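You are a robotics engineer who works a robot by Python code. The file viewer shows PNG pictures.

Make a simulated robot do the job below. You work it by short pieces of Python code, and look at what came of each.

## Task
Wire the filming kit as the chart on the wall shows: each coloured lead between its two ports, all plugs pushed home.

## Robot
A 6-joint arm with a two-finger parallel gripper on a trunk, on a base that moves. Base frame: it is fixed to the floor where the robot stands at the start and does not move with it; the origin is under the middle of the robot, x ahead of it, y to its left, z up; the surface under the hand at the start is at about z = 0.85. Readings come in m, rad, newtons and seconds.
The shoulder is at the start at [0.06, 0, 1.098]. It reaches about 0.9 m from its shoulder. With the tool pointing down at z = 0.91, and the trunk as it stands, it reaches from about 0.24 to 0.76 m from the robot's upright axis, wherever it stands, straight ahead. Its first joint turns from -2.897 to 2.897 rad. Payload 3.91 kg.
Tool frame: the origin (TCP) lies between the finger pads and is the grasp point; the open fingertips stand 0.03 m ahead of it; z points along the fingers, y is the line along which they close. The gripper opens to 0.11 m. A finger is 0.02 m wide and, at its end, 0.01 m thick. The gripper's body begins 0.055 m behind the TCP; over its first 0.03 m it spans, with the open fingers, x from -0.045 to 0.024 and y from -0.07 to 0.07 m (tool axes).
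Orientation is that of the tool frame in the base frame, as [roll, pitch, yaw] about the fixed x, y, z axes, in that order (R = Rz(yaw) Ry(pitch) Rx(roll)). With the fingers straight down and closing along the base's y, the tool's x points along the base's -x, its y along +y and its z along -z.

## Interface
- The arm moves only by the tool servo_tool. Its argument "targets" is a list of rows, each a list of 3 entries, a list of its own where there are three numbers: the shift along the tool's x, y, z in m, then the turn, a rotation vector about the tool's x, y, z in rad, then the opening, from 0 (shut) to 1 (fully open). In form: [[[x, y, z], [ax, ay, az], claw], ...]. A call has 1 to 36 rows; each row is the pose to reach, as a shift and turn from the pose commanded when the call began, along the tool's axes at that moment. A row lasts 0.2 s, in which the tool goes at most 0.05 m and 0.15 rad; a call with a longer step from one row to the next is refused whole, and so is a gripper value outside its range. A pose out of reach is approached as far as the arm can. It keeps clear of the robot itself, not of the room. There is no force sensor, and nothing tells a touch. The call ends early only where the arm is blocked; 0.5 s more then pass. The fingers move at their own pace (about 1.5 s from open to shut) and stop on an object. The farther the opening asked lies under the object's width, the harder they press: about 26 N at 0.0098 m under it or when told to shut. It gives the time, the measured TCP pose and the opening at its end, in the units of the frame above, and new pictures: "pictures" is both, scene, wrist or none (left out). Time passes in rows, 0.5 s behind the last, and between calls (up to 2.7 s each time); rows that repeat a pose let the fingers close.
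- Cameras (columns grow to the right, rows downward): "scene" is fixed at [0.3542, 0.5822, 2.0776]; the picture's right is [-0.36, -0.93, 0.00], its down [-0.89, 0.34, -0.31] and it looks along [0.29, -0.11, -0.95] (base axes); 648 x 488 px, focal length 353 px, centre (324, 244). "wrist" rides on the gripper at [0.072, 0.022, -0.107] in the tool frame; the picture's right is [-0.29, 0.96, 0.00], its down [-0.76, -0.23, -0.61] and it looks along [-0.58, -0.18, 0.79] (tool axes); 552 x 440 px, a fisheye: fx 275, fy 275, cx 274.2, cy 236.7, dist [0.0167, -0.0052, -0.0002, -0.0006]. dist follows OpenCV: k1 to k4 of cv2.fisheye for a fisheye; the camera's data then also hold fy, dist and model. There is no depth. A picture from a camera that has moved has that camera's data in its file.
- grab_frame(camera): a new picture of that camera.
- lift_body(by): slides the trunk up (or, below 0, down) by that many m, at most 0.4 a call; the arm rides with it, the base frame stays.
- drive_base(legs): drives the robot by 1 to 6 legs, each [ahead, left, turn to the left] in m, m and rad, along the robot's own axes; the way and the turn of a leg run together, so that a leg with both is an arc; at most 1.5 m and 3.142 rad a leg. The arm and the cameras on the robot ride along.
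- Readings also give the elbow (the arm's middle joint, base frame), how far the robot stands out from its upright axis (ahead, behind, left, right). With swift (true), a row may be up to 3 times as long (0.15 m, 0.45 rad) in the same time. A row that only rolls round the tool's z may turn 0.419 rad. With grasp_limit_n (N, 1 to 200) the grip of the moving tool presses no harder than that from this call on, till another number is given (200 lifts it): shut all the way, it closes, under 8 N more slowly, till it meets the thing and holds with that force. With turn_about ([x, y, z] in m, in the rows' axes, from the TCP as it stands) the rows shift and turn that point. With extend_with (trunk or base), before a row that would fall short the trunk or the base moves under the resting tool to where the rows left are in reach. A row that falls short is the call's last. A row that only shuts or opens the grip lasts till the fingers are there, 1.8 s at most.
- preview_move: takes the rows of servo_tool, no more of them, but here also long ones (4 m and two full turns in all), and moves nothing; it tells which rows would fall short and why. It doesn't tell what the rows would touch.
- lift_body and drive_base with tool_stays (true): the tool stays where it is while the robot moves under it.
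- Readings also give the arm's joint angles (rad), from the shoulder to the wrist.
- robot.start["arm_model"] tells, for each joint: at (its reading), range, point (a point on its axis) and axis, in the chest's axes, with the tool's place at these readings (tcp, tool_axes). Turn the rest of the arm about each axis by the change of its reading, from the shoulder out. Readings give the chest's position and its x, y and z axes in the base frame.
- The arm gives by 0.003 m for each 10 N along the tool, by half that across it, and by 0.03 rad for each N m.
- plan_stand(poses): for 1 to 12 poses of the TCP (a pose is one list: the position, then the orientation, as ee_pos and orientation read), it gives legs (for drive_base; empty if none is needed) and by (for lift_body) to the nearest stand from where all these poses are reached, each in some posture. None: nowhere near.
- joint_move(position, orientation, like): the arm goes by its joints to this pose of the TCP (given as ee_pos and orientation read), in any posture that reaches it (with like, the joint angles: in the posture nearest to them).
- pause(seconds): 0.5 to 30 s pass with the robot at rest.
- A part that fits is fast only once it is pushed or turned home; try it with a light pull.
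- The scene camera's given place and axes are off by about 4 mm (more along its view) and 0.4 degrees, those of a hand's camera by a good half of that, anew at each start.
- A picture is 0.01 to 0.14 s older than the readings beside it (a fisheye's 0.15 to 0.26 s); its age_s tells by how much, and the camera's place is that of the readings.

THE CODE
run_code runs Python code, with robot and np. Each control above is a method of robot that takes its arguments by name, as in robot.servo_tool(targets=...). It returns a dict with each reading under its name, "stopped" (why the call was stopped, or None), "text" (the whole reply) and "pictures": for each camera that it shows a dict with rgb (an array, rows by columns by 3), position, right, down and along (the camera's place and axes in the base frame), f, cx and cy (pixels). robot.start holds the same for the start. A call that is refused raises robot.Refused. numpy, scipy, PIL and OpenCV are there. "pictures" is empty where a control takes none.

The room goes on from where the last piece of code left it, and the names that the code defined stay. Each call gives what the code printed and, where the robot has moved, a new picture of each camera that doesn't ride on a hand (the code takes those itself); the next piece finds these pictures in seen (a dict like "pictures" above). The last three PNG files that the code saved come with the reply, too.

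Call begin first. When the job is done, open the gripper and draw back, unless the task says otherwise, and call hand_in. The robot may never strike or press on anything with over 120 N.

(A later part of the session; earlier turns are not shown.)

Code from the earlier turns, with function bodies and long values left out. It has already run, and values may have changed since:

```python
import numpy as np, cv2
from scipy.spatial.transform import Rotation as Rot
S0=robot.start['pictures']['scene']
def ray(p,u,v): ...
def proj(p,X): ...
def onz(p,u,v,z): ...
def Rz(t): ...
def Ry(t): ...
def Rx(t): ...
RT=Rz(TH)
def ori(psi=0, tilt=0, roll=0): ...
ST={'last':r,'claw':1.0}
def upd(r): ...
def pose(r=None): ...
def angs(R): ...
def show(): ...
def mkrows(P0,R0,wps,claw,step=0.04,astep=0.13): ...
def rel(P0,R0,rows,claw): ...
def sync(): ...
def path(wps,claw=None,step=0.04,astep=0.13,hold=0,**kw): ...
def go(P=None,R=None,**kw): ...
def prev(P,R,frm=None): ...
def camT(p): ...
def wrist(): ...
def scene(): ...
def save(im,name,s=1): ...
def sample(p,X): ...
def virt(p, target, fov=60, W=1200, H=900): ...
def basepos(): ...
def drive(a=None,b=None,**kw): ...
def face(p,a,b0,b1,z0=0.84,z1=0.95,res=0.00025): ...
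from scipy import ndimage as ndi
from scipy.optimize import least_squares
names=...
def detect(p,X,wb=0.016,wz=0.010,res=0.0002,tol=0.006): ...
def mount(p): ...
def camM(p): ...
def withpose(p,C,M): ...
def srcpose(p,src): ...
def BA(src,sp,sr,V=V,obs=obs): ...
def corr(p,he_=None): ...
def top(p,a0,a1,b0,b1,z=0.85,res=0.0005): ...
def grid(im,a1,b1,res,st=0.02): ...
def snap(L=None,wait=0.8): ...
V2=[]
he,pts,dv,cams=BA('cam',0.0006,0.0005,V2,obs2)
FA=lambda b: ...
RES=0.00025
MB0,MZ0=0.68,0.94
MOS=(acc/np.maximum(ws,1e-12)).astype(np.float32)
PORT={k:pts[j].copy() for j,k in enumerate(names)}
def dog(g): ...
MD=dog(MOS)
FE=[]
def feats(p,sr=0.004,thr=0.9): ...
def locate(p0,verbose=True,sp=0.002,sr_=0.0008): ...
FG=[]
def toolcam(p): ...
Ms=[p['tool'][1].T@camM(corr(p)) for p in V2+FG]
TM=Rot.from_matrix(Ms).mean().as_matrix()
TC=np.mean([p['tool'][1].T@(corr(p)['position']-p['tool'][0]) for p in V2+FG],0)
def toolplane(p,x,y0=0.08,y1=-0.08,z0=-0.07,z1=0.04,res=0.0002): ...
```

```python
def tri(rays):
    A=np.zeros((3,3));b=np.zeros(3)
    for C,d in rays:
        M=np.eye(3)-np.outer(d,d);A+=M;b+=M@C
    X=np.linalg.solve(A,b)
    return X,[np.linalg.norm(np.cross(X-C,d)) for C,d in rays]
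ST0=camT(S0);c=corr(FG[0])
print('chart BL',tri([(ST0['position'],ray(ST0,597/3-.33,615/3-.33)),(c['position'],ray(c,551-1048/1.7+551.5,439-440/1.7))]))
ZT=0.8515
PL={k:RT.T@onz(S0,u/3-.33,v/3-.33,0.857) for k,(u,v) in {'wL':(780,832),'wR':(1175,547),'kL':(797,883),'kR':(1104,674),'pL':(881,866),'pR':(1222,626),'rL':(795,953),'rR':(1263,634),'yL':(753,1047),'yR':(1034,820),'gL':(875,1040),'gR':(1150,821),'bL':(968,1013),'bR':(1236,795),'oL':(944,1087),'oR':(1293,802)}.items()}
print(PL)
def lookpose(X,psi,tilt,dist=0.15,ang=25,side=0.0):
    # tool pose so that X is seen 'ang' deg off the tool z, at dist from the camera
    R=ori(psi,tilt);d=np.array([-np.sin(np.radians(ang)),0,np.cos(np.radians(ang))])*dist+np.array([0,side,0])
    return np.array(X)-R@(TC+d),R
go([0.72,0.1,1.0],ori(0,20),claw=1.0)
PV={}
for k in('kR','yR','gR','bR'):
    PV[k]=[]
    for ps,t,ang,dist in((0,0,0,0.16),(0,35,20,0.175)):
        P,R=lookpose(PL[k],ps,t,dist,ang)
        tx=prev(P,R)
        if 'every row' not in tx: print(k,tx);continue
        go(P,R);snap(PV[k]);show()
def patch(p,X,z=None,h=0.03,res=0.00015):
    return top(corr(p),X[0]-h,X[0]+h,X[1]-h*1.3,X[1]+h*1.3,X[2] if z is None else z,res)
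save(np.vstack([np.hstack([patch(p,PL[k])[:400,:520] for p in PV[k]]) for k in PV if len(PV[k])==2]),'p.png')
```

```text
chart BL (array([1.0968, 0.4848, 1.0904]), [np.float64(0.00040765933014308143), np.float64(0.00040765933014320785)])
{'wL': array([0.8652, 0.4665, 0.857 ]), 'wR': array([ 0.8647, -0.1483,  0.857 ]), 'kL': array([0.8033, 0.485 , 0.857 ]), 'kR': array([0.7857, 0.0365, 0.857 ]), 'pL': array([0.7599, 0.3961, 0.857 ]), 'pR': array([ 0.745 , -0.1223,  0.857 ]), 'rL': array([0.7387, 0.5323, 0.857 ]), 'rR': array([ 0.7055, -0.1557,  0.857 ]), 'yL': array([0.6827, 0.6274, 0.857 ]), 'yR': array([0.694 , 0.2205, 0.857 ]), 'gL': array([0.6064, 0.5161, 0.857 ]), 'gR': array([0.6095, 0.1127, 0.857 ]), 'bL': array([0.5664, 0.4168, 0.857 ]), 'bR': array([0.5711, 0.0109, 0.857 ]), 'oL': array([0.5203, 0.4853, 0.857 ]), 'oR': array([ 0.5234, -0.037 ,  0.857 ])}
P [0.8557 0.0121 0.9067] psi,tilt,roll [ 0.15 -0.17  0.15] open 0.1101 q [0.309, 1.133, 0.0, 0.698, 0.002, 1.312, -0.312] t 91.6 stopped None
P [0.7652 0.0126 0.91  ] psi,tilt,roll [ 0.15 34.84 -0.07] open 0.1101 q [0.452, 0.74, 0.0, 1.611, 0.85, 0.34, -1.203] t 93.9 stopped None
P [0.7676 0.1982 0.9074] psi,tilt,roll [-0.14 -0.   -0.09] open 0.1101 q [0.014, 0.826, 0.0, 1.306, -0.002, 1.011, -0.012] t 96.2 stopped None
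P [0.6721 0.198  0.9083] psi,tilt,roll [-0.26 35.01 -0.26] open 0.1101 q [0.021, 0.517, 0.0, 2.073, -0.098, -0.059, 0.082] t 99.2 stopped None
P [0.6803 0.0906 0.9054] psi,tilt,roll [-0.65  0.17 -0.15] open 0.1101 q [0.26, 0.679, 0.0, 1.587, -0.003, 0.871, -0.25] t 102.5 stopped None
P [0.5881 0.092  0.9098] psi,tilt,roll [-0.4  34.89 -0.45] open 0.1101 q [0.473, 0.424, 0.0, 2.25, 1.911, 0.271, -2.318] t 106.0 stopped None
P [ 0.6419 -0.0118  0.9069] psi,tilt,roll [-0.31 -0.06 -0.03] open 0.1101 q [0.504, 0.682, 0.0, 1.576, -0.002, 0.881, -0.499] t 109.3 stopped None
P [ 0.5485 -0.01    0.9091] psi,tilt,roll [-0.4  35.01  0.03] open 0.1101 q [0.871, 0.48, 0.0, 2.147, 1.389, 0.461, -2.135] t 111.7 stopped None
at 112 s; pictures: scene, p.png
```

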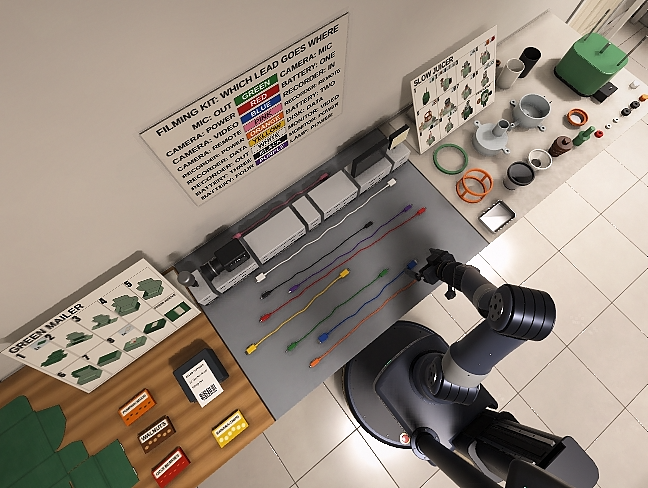

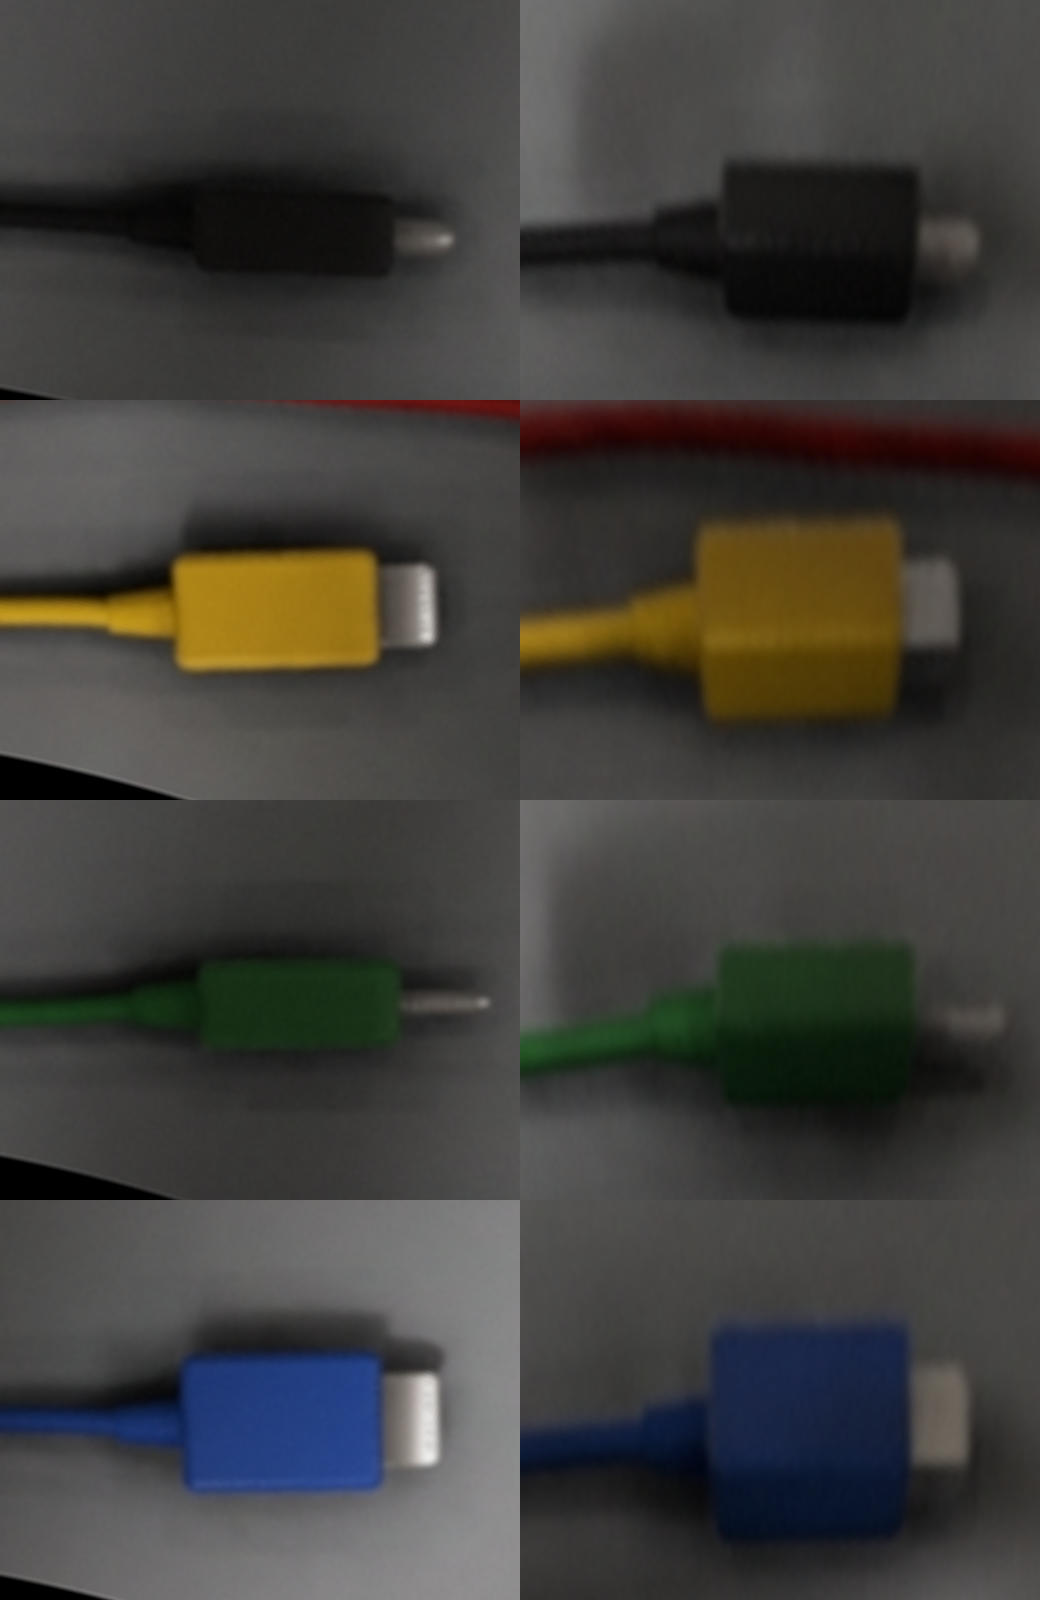

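```python
from scipy.spatial import ConvexHull
KIND={'w':'hdmi','b':'hdmi','y':'usb','g':'jack','n':'jack','k':'barrel','p':'barrel','r':'barrel','o':'barrel'}
DIM={'hdmi':dict(L=0.029,W=0.020,H=0.010,pl=0.0085,pw=0.014,ph=0.0046),'usb':dict(L=0.029,W=0.017,H=0.010,pl=0.0085,pw=0.012,ph=0.0046),
     'jack':dict(L=0.029,W=0.012,H=0.010,pl=0.0135,pw=0.0035,ph=0.0035),'barrel':dict(L=0.029,W=0.012,H=0.010,pl=0.009,pw=0.0055,ph=0.0055)}
RGBC={'y':(190,150,15),'g':(25,90,35),'b':(25,60,150),'p':(85,35,140),'r':(160,20,20),'o':(220,90,20),'n':(200,80,120)}
def chan(rgb,c):
    f=rgb.astype(np.float32)
    if c=='w': return f.mean(-1)
    if c=='k': return -f.mean(-1)
    u=np.array(RGBC[c],float);u-=u.mean();u/=np.linalg.norm(u)
    return (f@u).astype(np.float32)
_s=np.array([[np.cos(t)*np.cos(e),np.sin(t)*np.cos(e),np.sin(e)] for t in np.linspace(0,np.pi/2,5) for e in np.linspace(0,np.pi/2,5)])
SG=np.array([[i,j,k] for i in(-1,1) for j in(-1,1) for k in(-1,1)])
def bodypts(d,r=0.0015):
    h=np.array([d['L'],d['W'],d['H']])/2-r
    return np.concatenate([(h+r*_s)*s for s in SG])
def pinpts(d):
    x0=d['L']/2;x1=x0+d['pl'];out=[]
    for x,c in((x0,0),(x1-0.0025,0),(x1,0.001)):
        if d['pw']==d['ph']: out+=[[x,(d['pw']/2-c)*np.cos(t),(d['pw']/2-c)*np.sin(t)] for t in np.linspace(0,2*np.pi,16,endpoint=False)]
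        else: out+=[[x,i*(d['pw']/2-c),j*(d['ph']/2-c)] for i in(-1,1) for j in(-1,1)]
    return np.array(out)
def outline(p,X,R,d,sp=1.2):
    # samples of the silhouette: (index a, index b, t), normals
    B=bodypts(d);uv=proj(p,X+B@R.T);hv=ConvexHull(uv).vertices;S=[]
    for a,b in zip(hv,np.roll(hv,-1)):
        e=uv[b]-uv[a];l=np.linalg.norm(e)
        if l<3: continue
        n=np.array([e[1],-e[0]])/l
        m=int(l/sp)
        for t in (np.arange(m)+.5)/m: S.append((a,b,t,n[0],n[1]))
    S=np.array(S);return S[:,0].astype(int),S[:,1].astype(int),S[:,2:3],S[:,3:5]
def inside(poly,pts_,m=0):
    poly=poly[ConvexHull(poly).vertices].astype(np.float32)
    return np.array([cv2.pointPolygonTest(poly,(float(u),float(v)),True)>-m for u,v in pts_])
def edges(p,c,X,R,d,sr=3.,occ=()):
    ia,ib,t,N=outline(p,X,R,d);B=bodypts(d);Q=B[ia]*(1-t)+B[ib]*t;uv=proj(p,X+Q@R.T)
    rel_=np.array([[-d['L']/2-x,rr*np.cos(a),rr*np.sin(a)] for x,rr in((0,0.0038),(0.011,0.0026)) for a in np.linspace(0,6.28,10)])
    ok=~inside(proj(p,X+rel_@R.T),uv,1.5)
    if c in 'wk': ok&=~inside(proj(p,X+pinpts(d)@R.T),uv,1.0)
    for o in occ: ok&=~inside(o,uv,1.5)
    s=np.arange(-sr-1,sr+1.01,0.1)
    ch=chan(p['rgb'],c)
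    pr=ndi.map_coordinates(ch,[uv[:,1:2]+N[:,1:2]*s,uv[:,0:1]+N[:,0:1]*s],order=3,mode='nearest')
    g=-ndi.gaussian_filter1d(pr,5,axis=1,order=1,mode='nearest')*10
    g[:,:8]=0;g[:,-8:]=0
    j=(g*np.exp(-(s/(1.6*sr))**2)).argmax(1);j=np.array([k-3+g[i,k-3:k+4].argmax() if 3<=k<len(s)-4 else k for i,k in enumerate(j)]);gm=g[np.arange(len(j)),j]
    ok&=(gm>2.5)&(np.abs(s[j])<sr)
    return dict(ia=ia[ok],ib=ib[ok],t=t[ok],N=N[ok],uv=(uv+N*s[j][:,None])[ok],w=np.clip(gm[ok]/10,0.3,1))
def eres(p,E,X,R,d):
    B=bodypts(d);Q=B[E['ia']]*(1-E['t'])+B[E['ib']]*E['t']
    return ((proj(p,X+Q@R.T)-E['uv'])*E['N']).sum(1)*E['w']
def overlay(p,X,R,d,E=None,fov=26,W_=600,H_=450,gam=0.7,draw=True,extra=()):
    q=virt(p,X+R@np.array([0.005,0,0]),fov,W_,H_);im=np.ascontiguousarray((255*(q['rgb']/255.)**gam).astype(np.uint8))
    if draw:
        for B,col in((bodypts(d),(0,255,255)),(pinpts(d),(255,0,255))):
            uv=proj(q,X+B@R.T);cv2.polylines(im,[np.round(uv[ConvexHull(uv).vertices]*16).astype(np.int32)],True,col,1,cv2.LINE_AA,4)
        if E is not None:
            for u,v in proj(q,p['position']+ray(p,E['uv'][:,0],E['uv'][:,1])): cv2.circle(im,(int(round(u)),int(round(v))),1,(255,0,0),-1)
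        for Y in extra:
            uv=proj(q,Y);cv2.polylines(im,[np.round(uv*16).astype(np.int32)],True,(0,255,0),1,cv2.LINE_AA,4)
    return im
st={'kR':([0.7857-0.005,0.0365-0.005],-92),'yR':([0.694-0.0015,0.2205-0.0025],-88),'gR':([0.6095-0.001,0.1127-0.006],-88.5),'bR':([0.5711-0.003,0.0109-0.0035],-90)}
ims=[]
for k,(ab,yw) in st.items():
    c=k[0];d=dict(DIM[KIND[c]]);ps=[corr(p) for p in PV[k]]
    x=np.array([ab[0],ab[1],0.8565,np.radians(yw),d['L'],d['W'],d['H'],0])
    def un(x,i): return x[:3]+np.array([0,x[7]*(i-.5),0]),Rz(x[3]),dict(d,L=x[4],W=x[5],H=x[6])
    for sr in(4,3,2,1.5):
        Es=[edges(p,c,*un(x,i),sr) for i,p in enumerate(ps)]
        s=least_squares(lambda x:np.concatenate([eres(p,E,*un(x,i)) for i,(p,E) in enumerate(zip(ps,Es))]),x,x_scale=[1e-3]*3+[.01]+[1e-3]*4,loss='soft_l1',f_scale=0.2);x=s.x
    print(k,x[:3],np.degrees(x[3]).round(1),(x[4:]*1e3).round(2),'bottom',(x[2]-x[6]/2).round(4),s.fun.std().round(2))
    ims.append(np.hstack([overlay(p,*un(x,i),Es[i],H_=330) for i,p in enumerate(ps)]))
save(np.vstack(ims),'p.png')
for p in FG: print(p['position'],p['tool'][0])
```

```text
kR [0.7809 0.0308 0.8555] -92.0 [28.93 12.43 10.17 -0.49] bottom 0.8504 0.11
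yR [0.6925 0.218  0.8554] -88.1 [29.81 16.87 10.41 -0.46] bottom 0.8502 0.11
gR [0.6089 0.107  0.8546] -89.4 [29.58 12.77 10.12  0.66] bottom 0.8495 0.13
bR [0.5677 0.0072 0.8556] -88.9 [29.37 20.39 10.15 -1.07] bottom 0.8505 0.14
[0.6475 0.1697 1.085 ] [0.777  0.148  1.0825]
[0.6471 0.1699 1.0852] [0.7781 0.1483 1.083 ]
[0.6478 0.1705 1.0842] [0.7769 0.148  1.0816]
[0.6481 0.1701 1.0839] [0.7773 0.1482 1.0816]
[0.6477 0.1707 1.084 ] [0.7777 0.1484 1.0814]
at 112 s; pictures: p.png
```

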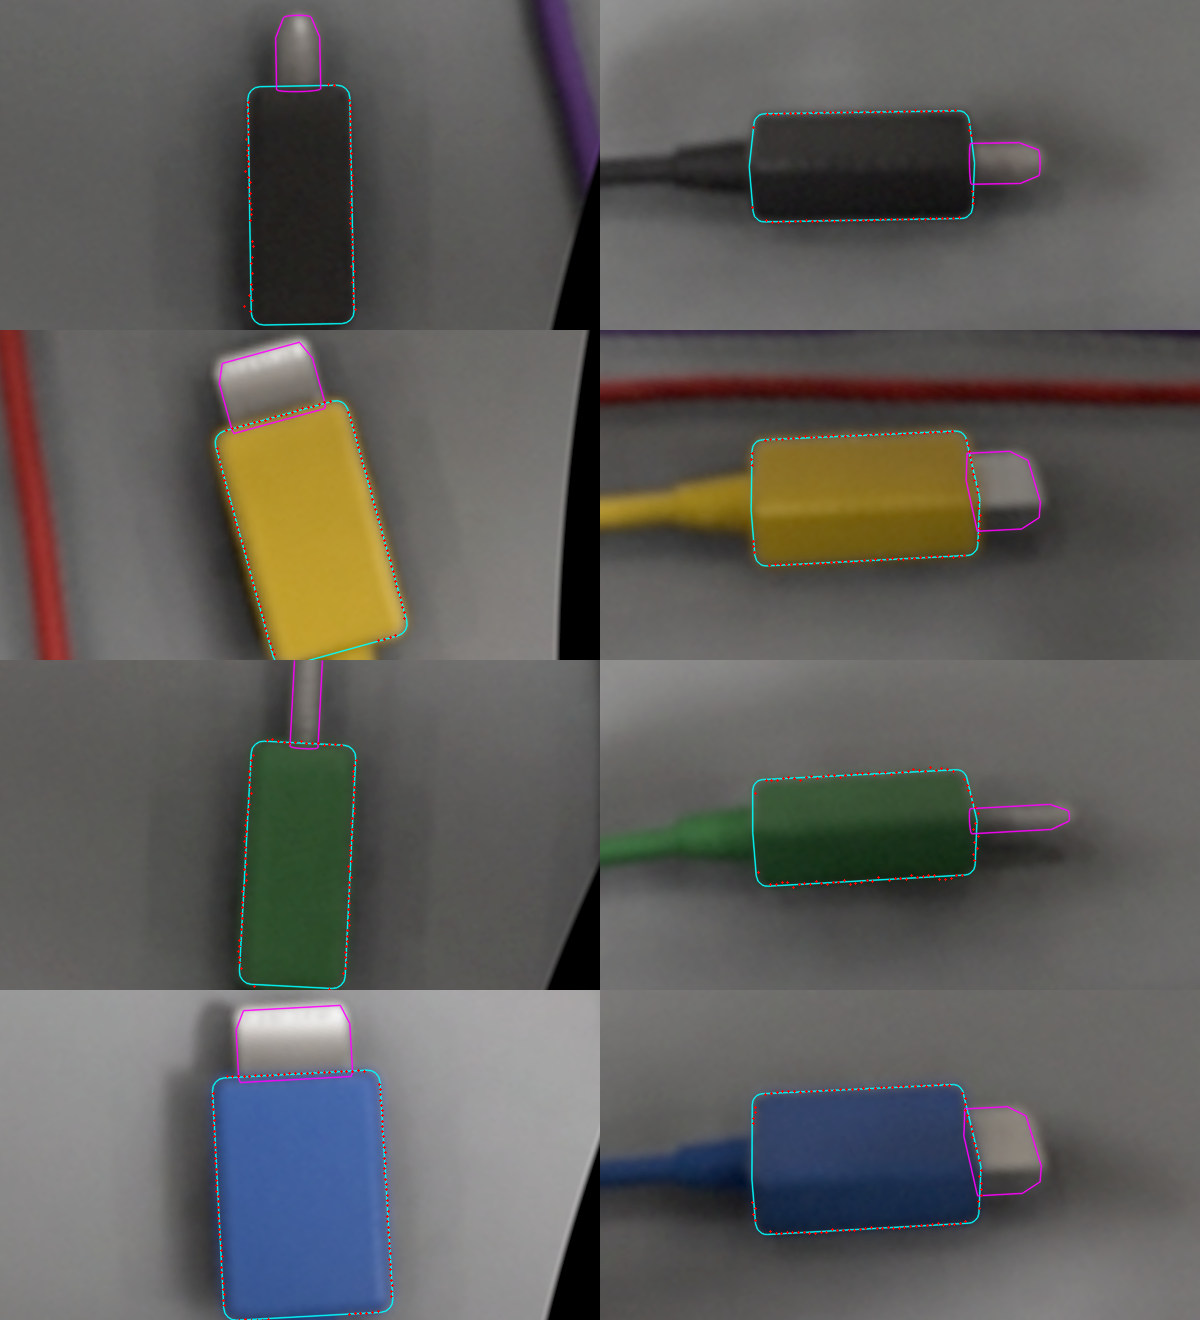

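```python
ZT=0.8502
DIM['hdmi'].update(L=0.0293,W=0.0203,H=0.0101,pl=0.009);DIM['usb'].update(L=0.0295,W=0.0168,H=0.0102,pl=0.009)
DIM['jack'].update(L=0.0293,W=0.0125,H=0.0101,pl=0.014);DIM['barrel'].update(L=0.0292,W=0.0124,H=0.0101,pl=0.0095)
def cam(p):
    # best camera pose: mean of the camera's own data and the tool reading
    c=corr(p);P,R=p['tool']
    return withpose(p,0.55*c['position']+0.45*(P+camM(c)@TM.T@TC),camM(c))
def toolof(c):
    R=camM(c)@TM.T;return c['position']-R@TC,R
def fingerpolys(c,op=None):
    op=c['open'] if op is None else op
    P,R=toolof(c);out=[]
    for s in(-1,1):
        for (z0,z1,th) in((0.002,0.031,0.0105),(-0.06,0.003,0.015)):
            F=np.array([[x,s*(op/2+y),z] for x in(-0.0105,0.0105) for y in(0.0005,th) for z in(z0,z1)])
            out.append(proj(c,P+F@R.T))
    return out
def findplug(c,col,X0,yaw0,rad=0.012,dyaw=40,roll=0,occ=True):
    d=DIM[KIND[col]];zc=ZT+(d['H'] if roll==0 else d['W'])/2;Rr=Rx(np.radians(roll));res=0.0005;h=0.04+rad
    X0=np.array([X0[0],X0[1],zc])
    aa=np.arange(h,-h,-res);B,A=np.meshgrid(aa,aa)
    uv=proj(c,X0+np.stack([A,B,0*A],-1)).astype(np.float32)
    g=cv2.remap(chan(c['rgb'],col),uv[...,0],uv[...,1],cv2.INTER_LINEAR,borderMode=cv2.BORDER_REPLICATE)
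    best=None;n=int(0.04/res)
    for yw in np.arange(yaw0-dyaw,yaw0+dyaw+1,4):
        Q=X0+bodypts(d)@(Rz(np.radians(yw))@Rr).T;C=c['position'];Q=C+(Q-C)*((zc-C[2])/(Q[:,2]-C[2]))[:,None]
        px=np.stack([n-(Q[:,1]-X0[1])/res,n-(Q[:,0]-X0[0])/res],1)
        m=np.zeros((2*n+1,2*n+1),np.uint8);cv2.fillConvexPoly(m,np.round(px[ConvexHull(px).vertices]*8).astype(np.int32),1,8,3)
        ring=cv2.dilate(m,np.ones((11,11),np.uint8))-m;inn=m-cv2.erode(m,np.ones((13,13),np.uint8))
        T=(inn/inn.sum()-ring/ring.sum()).astype(np.float32)
        s=cv2.matchTemplate(g,T,cv2.TM_CCORR);j,i=np.unravel_index(s.argmax(),s.shape)
        if best is None or s[j,i]>best[0]: best=(s[j,i],X0[0]+aa[j+n],X0[1]+aa[i+n],np.radians(yw))
    x=np.array(best[1:]);un=lambda x:(np.array([x[0],x[1],zc]),Rz(x[2])@Rr,d)
    oc=fingerpolys(c) if occ else ()
    for sr in(3,2,1.5):
        E=edges(c,col,*un(x),sr,oc)
        s=least_squares(lambda x:eres(c,E,*un(x)),x,x_scale=[1e-3,1e-3,.01],loss='soft_l1',f_scale=0.2);x=s.x
    print('plug',col,x[:2],'yaw %.1f'%np.degrees(x[2]),'rms %.2f n %d score %.0f'%(s.fun.std(),len(s.fun),best[0]))
    return dict(X=un(x)[0],R=un(x)[1],yaw=np.degrees(x[2]),E=E,c=c,d=d,col=col,rms=s.fun.std())
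def ov(f,**k): return overlay(f['c'],f['X'],f['R'],f['d'],f.get('E'),**k)
go([0.66,0.05,1.0],ori(0,10))
go([0.84,-0.16,0.96],ori(0,10));p=snap();fR=findplug(cam(p),'w',PL['wR'],-90)
go([0.84,0.45,0.96],ori(0,10));p2=snap();fL=findplug(cam(p2),'w',PL['wL'],90)
save(np.hstack([ov(fR,fov=50),ov(fL,fov=50)]),'p.png')
```

```text
plug w [ 0.8605 -0.1519] yaw -90.2 rms 0.15 n 62 score 59
plug w [0.8609 0.4619] yaw 89.7 rms 0.17 n 62 score 83
at 121 s; pictures: scene, p.png
```

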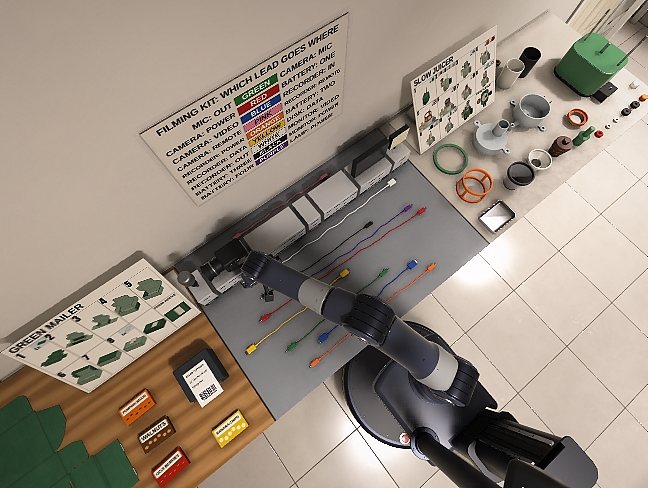

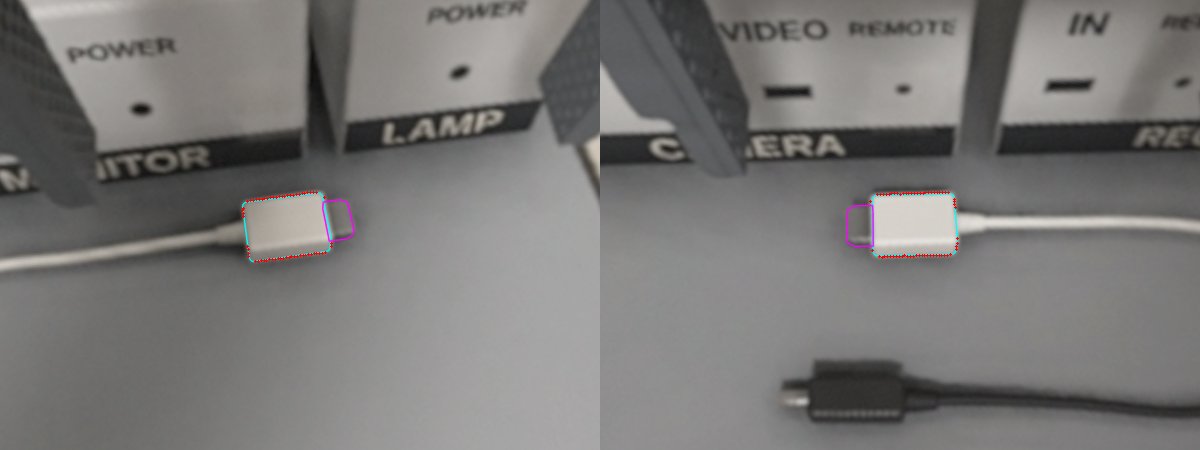

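```python
LC=np.array([0.0104,0,0.031])
def truepose(p,loc=False):
    c=locate(p) if loc else cam(p)
    if loc and c['nf']<4: c=cam(p)
    return c,toolof(c)
def gotrue(P,R,loc=False,n=1,**kw):
    # go, look, and shift the tracked command frame so that it agrees with the measured pose
    go(P,R,**kw)
    for i in range(n):
        p=snap();c,(Pt,Rt)=truepose(p,loc);ST['cmd']=(Pt,Rt)
        print('err mm',((Pt-P)*1e3).round(1),'deg',np.degrees(Rot.from_matrix(Rt@R.T).as_rotvec()).round(2))
        go(P,R,**kw)
    return c
R=ori(0,30)
go([0.82,-0.1227,0.96],R,claw=0.0)
Ph=np.array([0.8695,-0.1227,ZT+0.002])-R@LC
gotrue(Ph+[-0.003,0,0.02],R,loc=True)
go(Ph+[0,0,0.012]);p=snap();c,(Pt,Rt)=truepose(p,True);print(Pt+Rt@LC)
save(virt(c,[0.86,-0.13,0.86],50,900,600)['rgb'],'v.png')
```

```text
loc n 17 rms 0.12 d mm [-0.55 -1.66  0.62] mrad [-0.4 -0.2 -0. ] sd [0.09 0.13 0.13]
err mm [-6.5  0.2  1.8] deg [-0.12 -0.01 -0.15]
loc n 15 rms 0.12 d mm [-1.1   0.05  1.47] mrad [-0.6 -0.2  0.6] sd [0.09 0.13 0.12]
[ 0.8712 -0.1238  0.864 ]
at 129 s; pictures: scene, v.png
```

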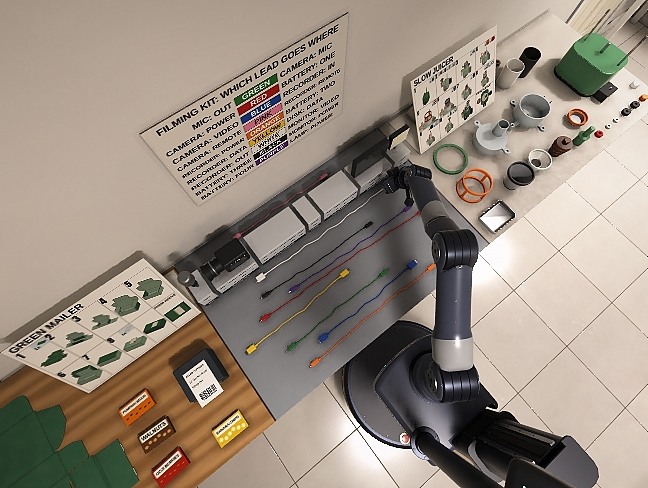

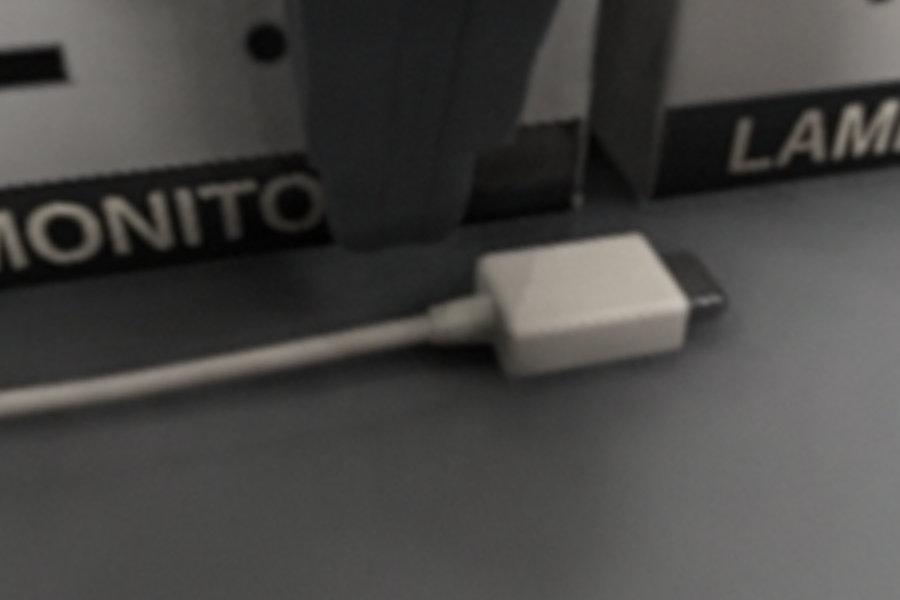

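```python
ST['cmd']=(Pt,Rt)
go(Ph,R,step=0.006);p=snap();c,(Pt,Rt)=truepose(p,True);print(Pt+Rt@LC)
im1=virt(c,[0.86,-0.13,0.86],50,750,500)['rgb']
go(Ph+[-0.05,0,0],step=0.008);p=snap();c,(Pt,Rt)=truepose(p,True);print(Pt+Rt@LC)
im2=virt(c,[0.82,-0.13,0.86],50,750,500)['rgb']
save(np.hstack([im1,im2]),'v.png')
```

```text
loc n 11 rms 0.09 d mm [-1.01 -0.33  0.21] mrad [-1.1 -0.  -0.5] sd [0.08 0.13 0.12]
[ 0.8697 -0.1232  0.8522]
loc n 16 rms 0.08 d mm [ 0.26 -0.33 -0.6 ] mrad [-0.9  0.  -0.1] sd [0.1  0.16 0.16]
[ 0.8206 -0.123   0.8528]
at 133 s; pictures: scene, v.png
```

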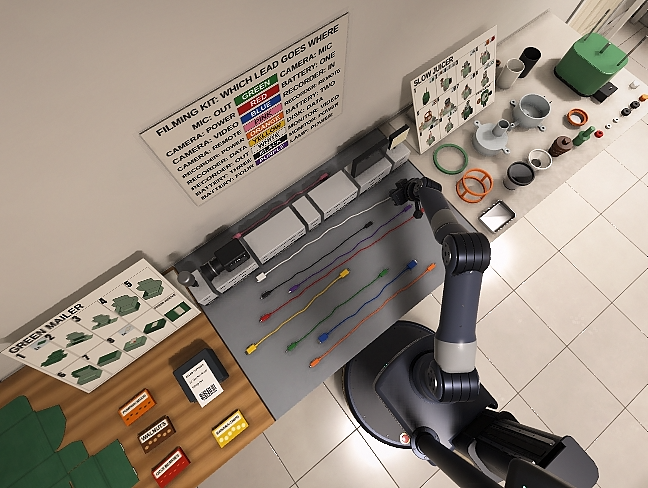

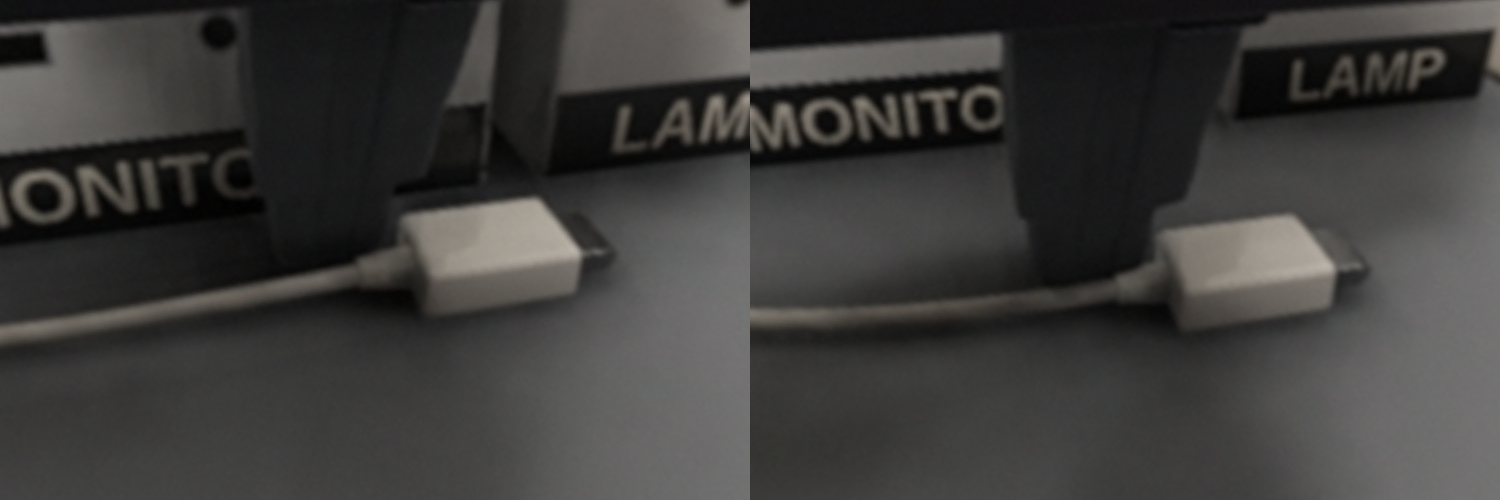

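```python
def graspose(f,tilt=30,clr=0.0015,back=0.023):
    R=ori(f['yaw'],tilt);u=Rz(np.radians(f['yaw']))[:,0]
    Q=f['X']+u*(f['d']['L']/2-back);Q[2]=ZT+clr
    return Q-R@LC,R
def resync(p,loc=False):
    c,(Pt,Rt)=truepose(p,loc);ST['cmd']=(Pt,Rt);return c
P0=ST['cmd'][0]
path([(P0+[0.005,0.002,0],R),(P0+[0.005,0.002,0.05],R)],step=0.015)
p=snap();c=resync(p);f=findplug(c,'w',[0.814,-0.152],-90)
Pg,Rg=graspose(f)
print(prev(Pg,Rg))
go(Pg+[0,0,0.05],Rg,claw=0.036/0.11)
p=snap();c=resync(p);f=findplug(c,'w',f['X'],f['yaw'],rad=0.005,dyaw=8);im1=ov(f,fov=60)
Pg,Rg=graspose(f)
go(Pg+[0,0,0.014],Rg,step=0.015)
p=snap();c=resync(p);f=findplug(c,'w',f['X'],f['yaw'],rad=0.005,dyaw=8);im2=ov(f,fov=40)
show()
save(np.hstack([im1,im2]),'v.png')
```

```text
plug w [ 0.8159 -0.1518] yaw -93.6 rms 0.20 n 79 score 50
every row is in reach
plug w [ 0.8156 -0.1505] yaw -93.4 rms 0.46 n 66 score 63
plug w [ 0.8166 -0.1513] yaw -91.5 rms 0.66 n 69 score 37
P [ 0.8169 -0.1352  0.8978] psi,tilt,roll [-93.7   29.97   0.03] open 0.036 q [0.394, 1.138, 0.0, 0.806, -0.564, 1.082, 1.48] t 140.9 stopped None
at 141 s; pictures: scene, v.png
```

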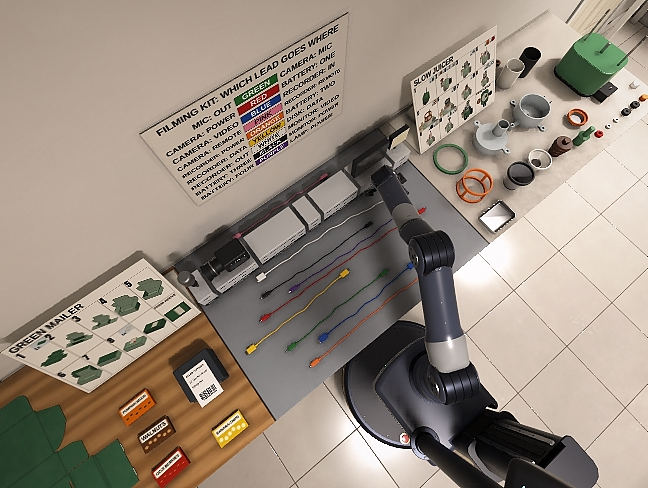

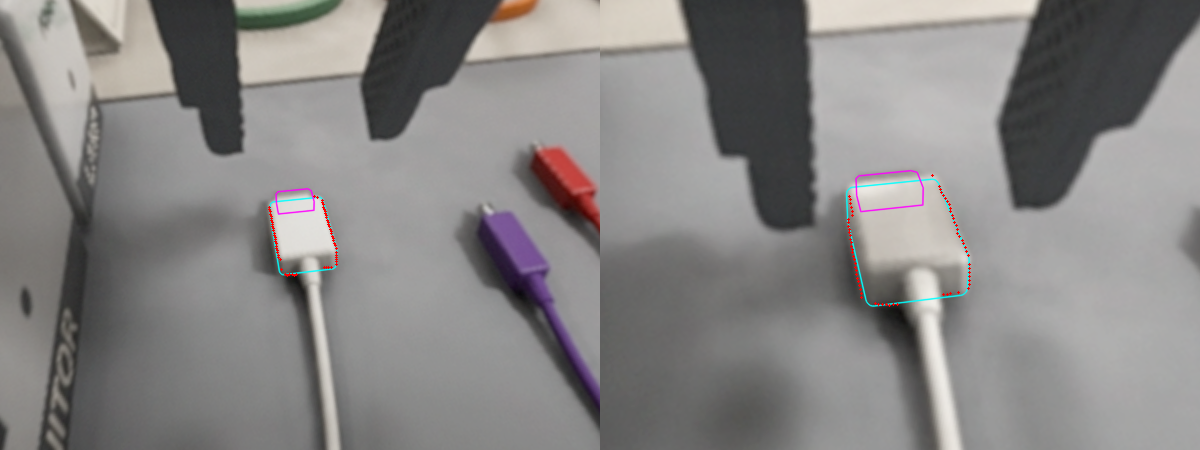

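```python
f['X']=np.array([0.8159,-0.1515,ZT+0.00505]);f['yaw']=-93.6;f['R']=Rz(np.radians(-93.6))
Pg,Rg=graspose(f)
go(Pg+[0,0,0.003],Rg,step=0.006)
p=snap();c=resync(p);print('LC',toolof(c)[0]+toolof(c)[1]@LC)
go(Pg,Rg)
GS=[]
p=snap(GS);c=cam(p);print('LC',toolof(c)[0]+toolof(c)[1]@LC);im1=overlay(c,f['X'],f['R'],f['d'],fov=30)
go(claw=0.0,hold=3)
p=snap(GS);c=cam(p);print('LC',toolof(c)[0]+toolof(c)[1]@LC);im2=overlay(c,f['X'],f['R'],f['d'],fov=30);im3=overlay(c,f['X'],f['R'],f['d'],fov=30,draw=False)
show()
save(np.hstack([im1,im2,im3]),'v.png')
```

```text
LC [ 0.8166 -0.1426  0.855 ]
LC [ 0.8158 -0.1423  0.8504]
LC [ 0.8164 -0.1427  0.8504]
P [ 0.8172 -0.1356  0.8822] psi,tilt,roll [-93.19  30.02  -0.08] open 0.02 q [0.394, 1.159, 0.0, 0.817, -0.572, 1.054, 1.491] t 145.9 stopped None
at 146 s; pictures: scene, v.png
```

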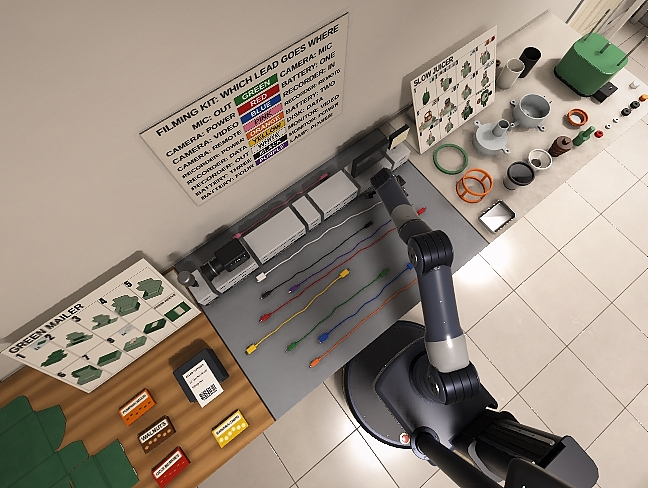

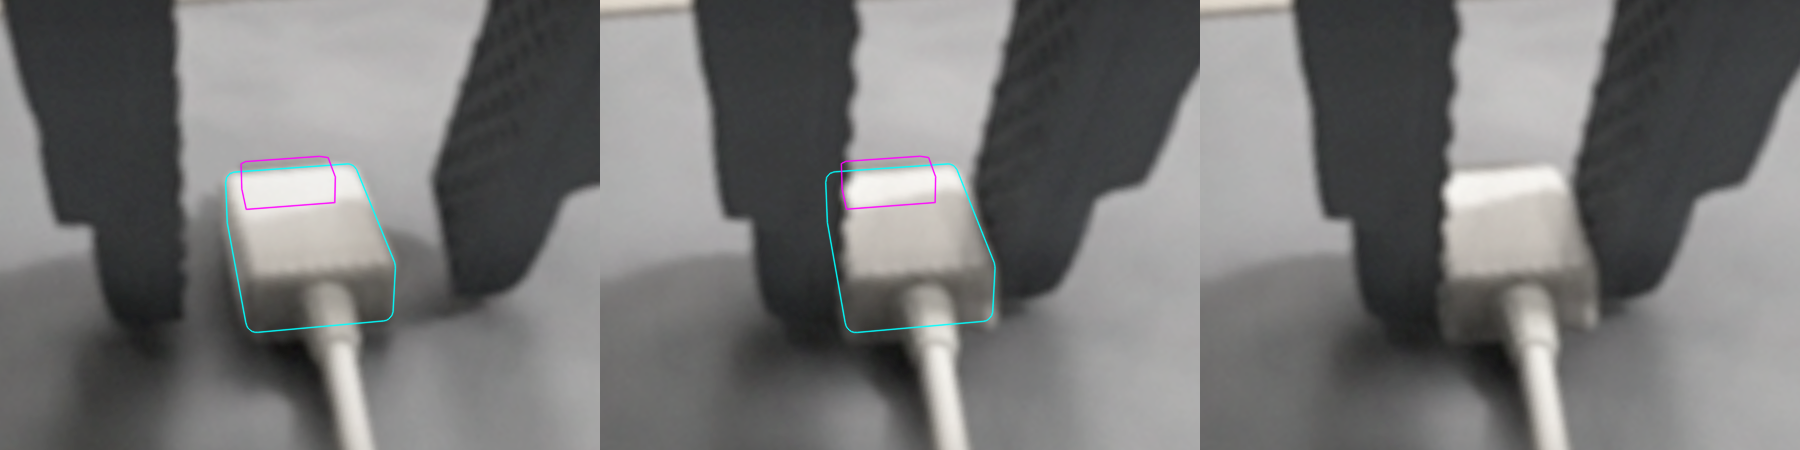

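```python
def inhand_guess(d,back=0.023,clr=0.0015,tilt=30):
    R=ori(0,tilt);X=LC+R.T@np.array([back-d['L']/2,0,d['H']/2-clr]);return X,R.T
def plugworld(c,H):
    P,R=toolof(c);return P+R@H['X'],R@H['R']
def tip(H): return H['X']+H['R'][:,0]*(H['d']['L']/2+H['d']['pl'])
def toolfor(H,T,Rp=np.eye(3)):
    R=Rp@H['R'].T;return np.array(T)-R@tip(H),R
d=DIM['hdmi'];X,Rr=inhand_guess(d,clr=0.0013);H=dict(X=X,R=Rr,d=d,col='w')
def ovh(p,H,**k):
    c=cam(p);P,R=toolof(c)
    # fixed view in the tool frame
    c0=withpose(p,ori(0,30)@TC,ori(0,30)@TM)
    return overlay(c0,ori(0,30)@H['X'],ori(0,30)@H['R'],H['d'],**k)
im0=ovh(GS[-1],H,fov=24)
path([(Pg+[0,0,0.02],Rg),(Pg+[-0.005,-0.05,0.025],Rg)],step=0.012)
p=snap();im1=ovh(p,H,fov=24)
Pp,Rp_=toolfor(H,PORT['MON.VIDEO']+[-0.02,0,0])
path([(Pp+[-0.03,-0.08,0.005],ori(-20,30)),(Pp,Rp_)],step=0.012,astep=0.08)
p=snap();c=resync(p,True);im2=ovh(p,H,fov=24)
P_,R_=toolof(c);print('tip-port',(P_+R_@tip(H)-PORT['MON.VIDEO'])*1e3,angs(R_));show()
save(np.hstack([im0,im1,im2]),'v.png');save(virt(c,PORT['MON.VIDEO']+[-0.03,0,0],100,1200,800)['rgb'],'w.png')
```

```text
loc n 17 rms 0.07 d mm [-0.07 -0.13  0.49] mrad [-0.8 -0.   0.6] sd [0.1  0.2  0.14]
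tip-port [-20.579    1.343   -1.3533] [-0.0979 29.8057 -0.118 ]
P [ 0.831  -0.0687  0.9176] psi,tilt,roll [-0.04 29.85 -0.03] open 0.0198 q [0.518, 0.93, 0.0, 1.159, 0.429, 0.632, -0.813] t 154.7 stopped None
at 155 s; pictures: scene, v.png, w.png
```

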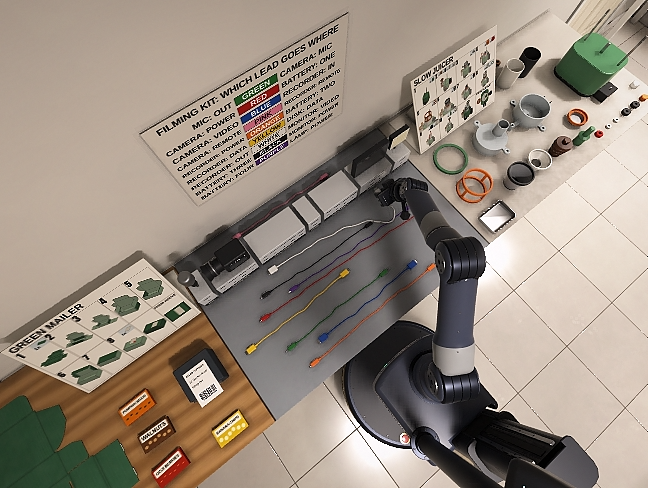

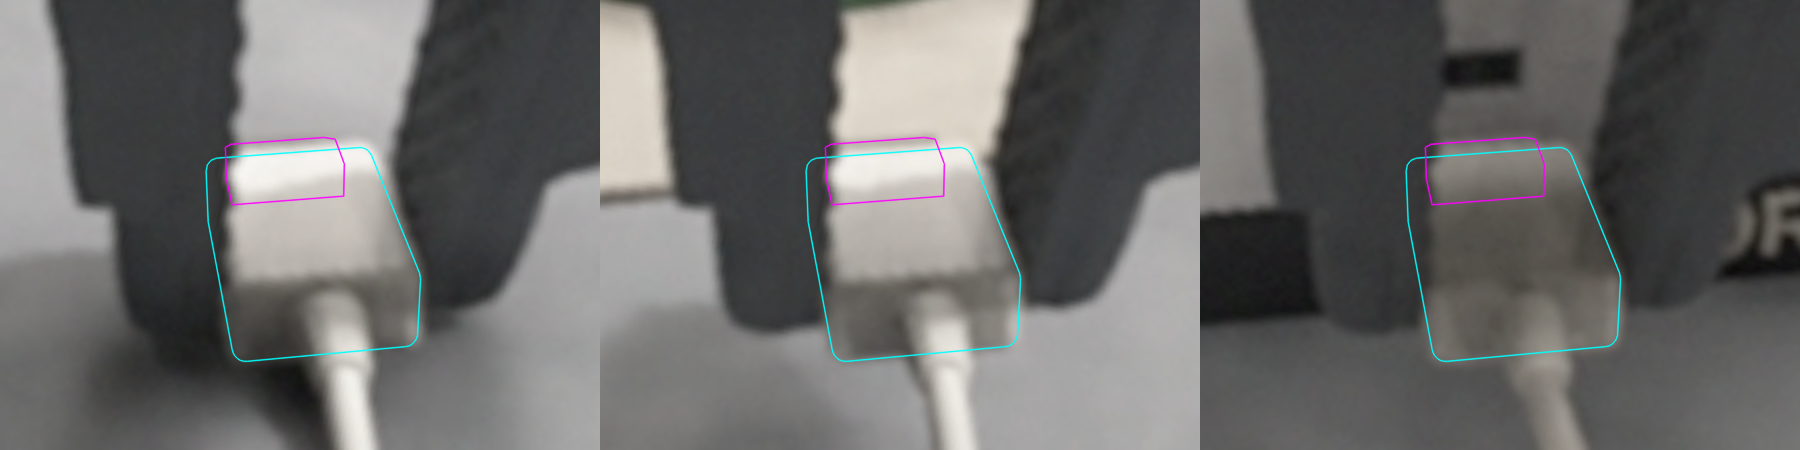

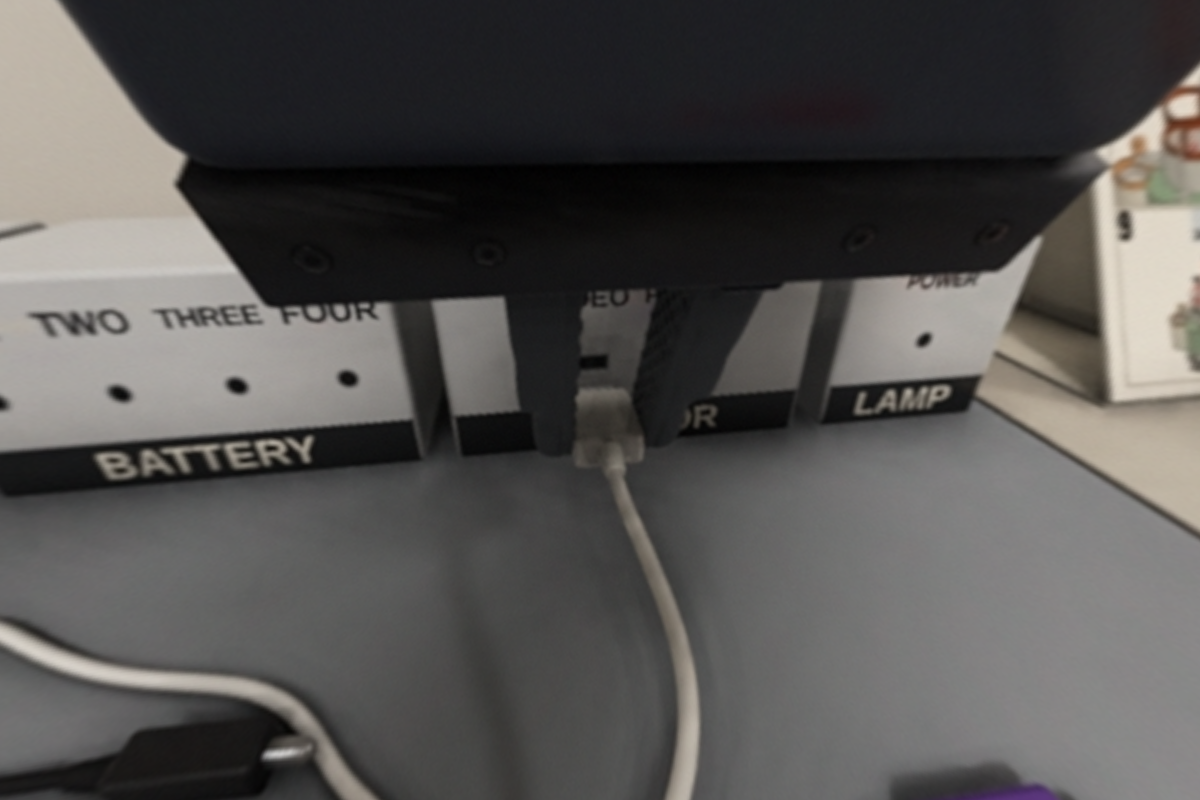

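```python
H['X']=H['X']+H['R']@np.array([0.0004,0,0.0001])
def meas(H,port,wait=0.6,quiet=False):
    p=snap(wait=wait);c=locate(p,verbose=False)
    P_,R_=toolof(c);e=P_+R_@tip(H)-PORT[port]
    Pc,Rc=ST['cmd'];ec=Pc+Rc@tip(H)-PORT[port]
    if not quiet: print('tip',(e*1e3).round(2),'cmd',(ec*1e3).round(2),'ang',angs(R_).round(2),'n',c['nf'],'open',p['open'])
    return p,c,e
def totip(H,port,off,Rp=np.eye(3),**kw):
    P,R=toolfor(H,PORT[port]+np.array(off)*1e-3,Rp);return go(P,R,**kw)
port='MON.VIDEO'
for off in([-10,0,0],[-6,0,0],[-5,0,0],[-4,0,0],[-4,0.5,0],[-4,0,0.5],[-4,0,0]):
    totip(H,port,off,step=0.005);p,c,e=meas(H,port)
save(np.hstack([ovh(p,H,fov=24),ovh(p,H,fov=24,draw=False)]),'v.png')
```

```text
tip [-10.27   0.26   0.81] cmd [-10.   0.   0.] ang [ 0.24 30.19 -0.05] n 22 open 0.0198
tip [-6.81 -0.4   1.24] cmd [-6.  0.  0.] ang [ 0.21 30.2  -0.07] n 22 open 0.0198
tip [-5.84 -0.3   1.31] cmd [-5.  0.  0.] ang [ 0.23 30.16 -0.06] n 22 open 0.0198
tip [-4.3   0.23  1.34] cmd [-4.  0.  0.] ang [ 0.23 30.15 -0.06] n 22 open 0.0198
tip [-4.3   0.2   1.36] cmd [-4.   0.5  0. ] ang [ 0.23 30.15 -0.06] n 22 open 0.0198
tip [-4.3   0.21  1.37] cmd [-4.   0.   0.5] ang [ 0.23 30.15 -0.06] n 22 open 0.0198
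tip [-4.3   0.21  1.37] cmd [-4.  0.  0.] ang [ 0.23 30.15 -0.06] n 22 open 0.0198
at 162 s; pictures: scene, v.png
```

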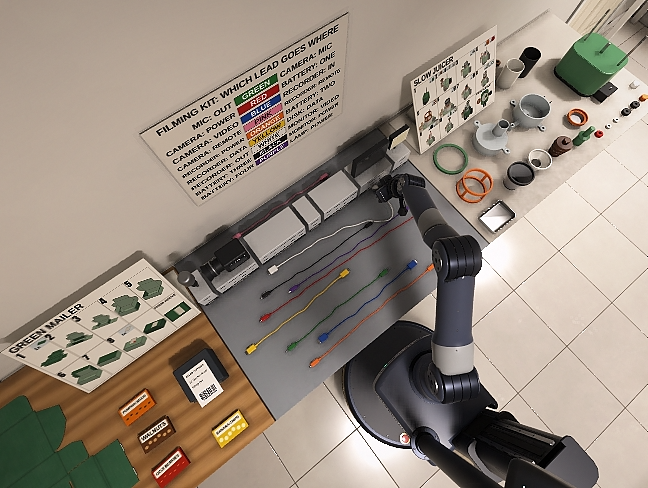

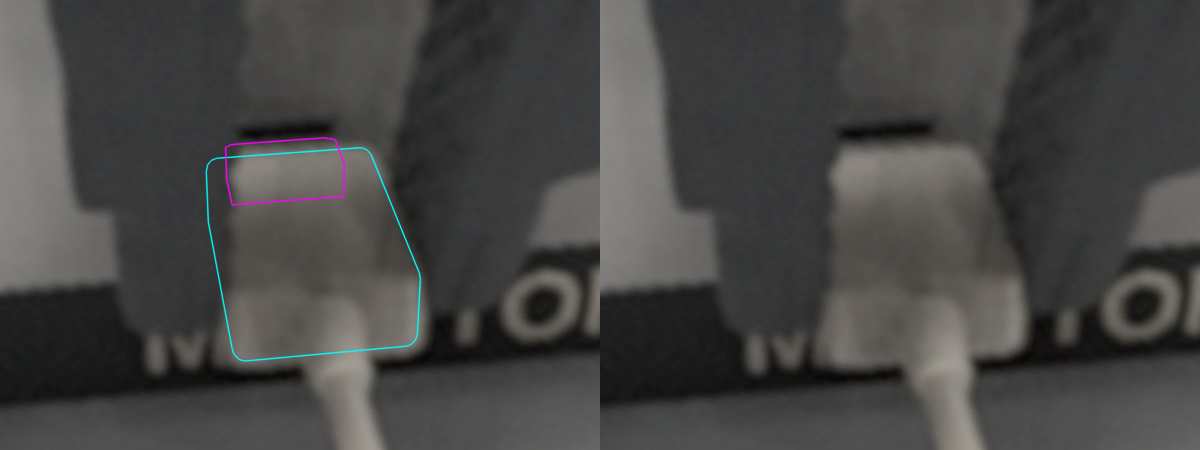

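```python
for off in([-4,0,-0.5],[-4,0,-1.0],[-4,0,-1.5],[-4,0,-2],[-4,0,-1.5],[-4,0,-1],[-4,0.6,-1],[-4,1.2,-1],[-4,0,-1],[-4,-0.6,-1],[-4,-1.2,-1],[-10,0,-1],[-4,0,-1],[-10,0,-1],[-4,0,-1]):
    totip(H,port,off,step=0.005);p,c,e=meas(H,port)
```

```text
tip [-4.79 -0.25  0.4 ] cmd [-4.   0.  -0.5] ang [ 0.24 30.22 -0.06] n 22 open 0.0198
tip [-3.84 -0.43 -0.63] cmd [-4.  0. -1.] ang [ 0.23 30.25 -0.06] n 22 open 0.0198
tip [-5.1  -0.3  -0.39] cmd [-4.   0.  -1.5] ang [ 0.23 30.27 -0.06] n 22 open 0.0198
tip [-4.48 -0.13 -0.94] cmd [-4.  0. -2.] ang [ 0.23 30.26 -0.06] n 22 open 0.0198
tip [-4.48 -0.15 -0.96] cmd [-4.   0.  -1.5] ang [ 0.24 30.26 -0.06] n 22 open 0.0198
tip [-4.34  0.22  0.11] cmd [-4.  0. -1.] ang [ 0.24 30.08 -0.06] n 22 open 0.0198
tip [-4.35  0.22  0.09] cmd [-4.   0.6 -1. ] ang [ 0.24 30.08 -0.06] n 22 open 0.0198
tip [-4.67  1.04  0.06] cmd [-4.   1.2 -1. ] ang [ 0.23 30.18 -0.06] n 22 open 0.0198
tip [-4.9  -0.38  0.07] cmd [-4.  0. -1.] ang [ 0.23 30.21 -0.06] n 22 open 0.0198
tip [-4.6  -1.44  0.08] cmd [-4.  -0.6 -1. ] ang [ 0.25 30.21 -0.05] n 22 open 0.0198
tip [-4.59 -1.45  0.12] cmd [-4.  -1.2 -1. ] ang [ 0.25 30.22 -0.05] n 22 open 0.0198
tip [-9.97 -0.33 -0.58] cmd [-10.   0.  -1.] ang [ 0.24 30.24 -0.04] n 18 open 0.0198
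tip [-4.8  -0.71 -0.27] cmd [-4.  0. -1.] ang [ 0.21 30.21 -0.07] n 22 open 0.0198
tip [-10.01  -0.09   0.17] cmd [-10.   0.  -1.] ang [ 0.21 30.22 -0.06] n 21 open 0.0198
tip [-3.81  0.02  0.4 ] cmd [-4.  0. -1.] ang [ 0.22 30.23 -0.07] n 22 open 0.0198
at 180 s; pictures: scene
```

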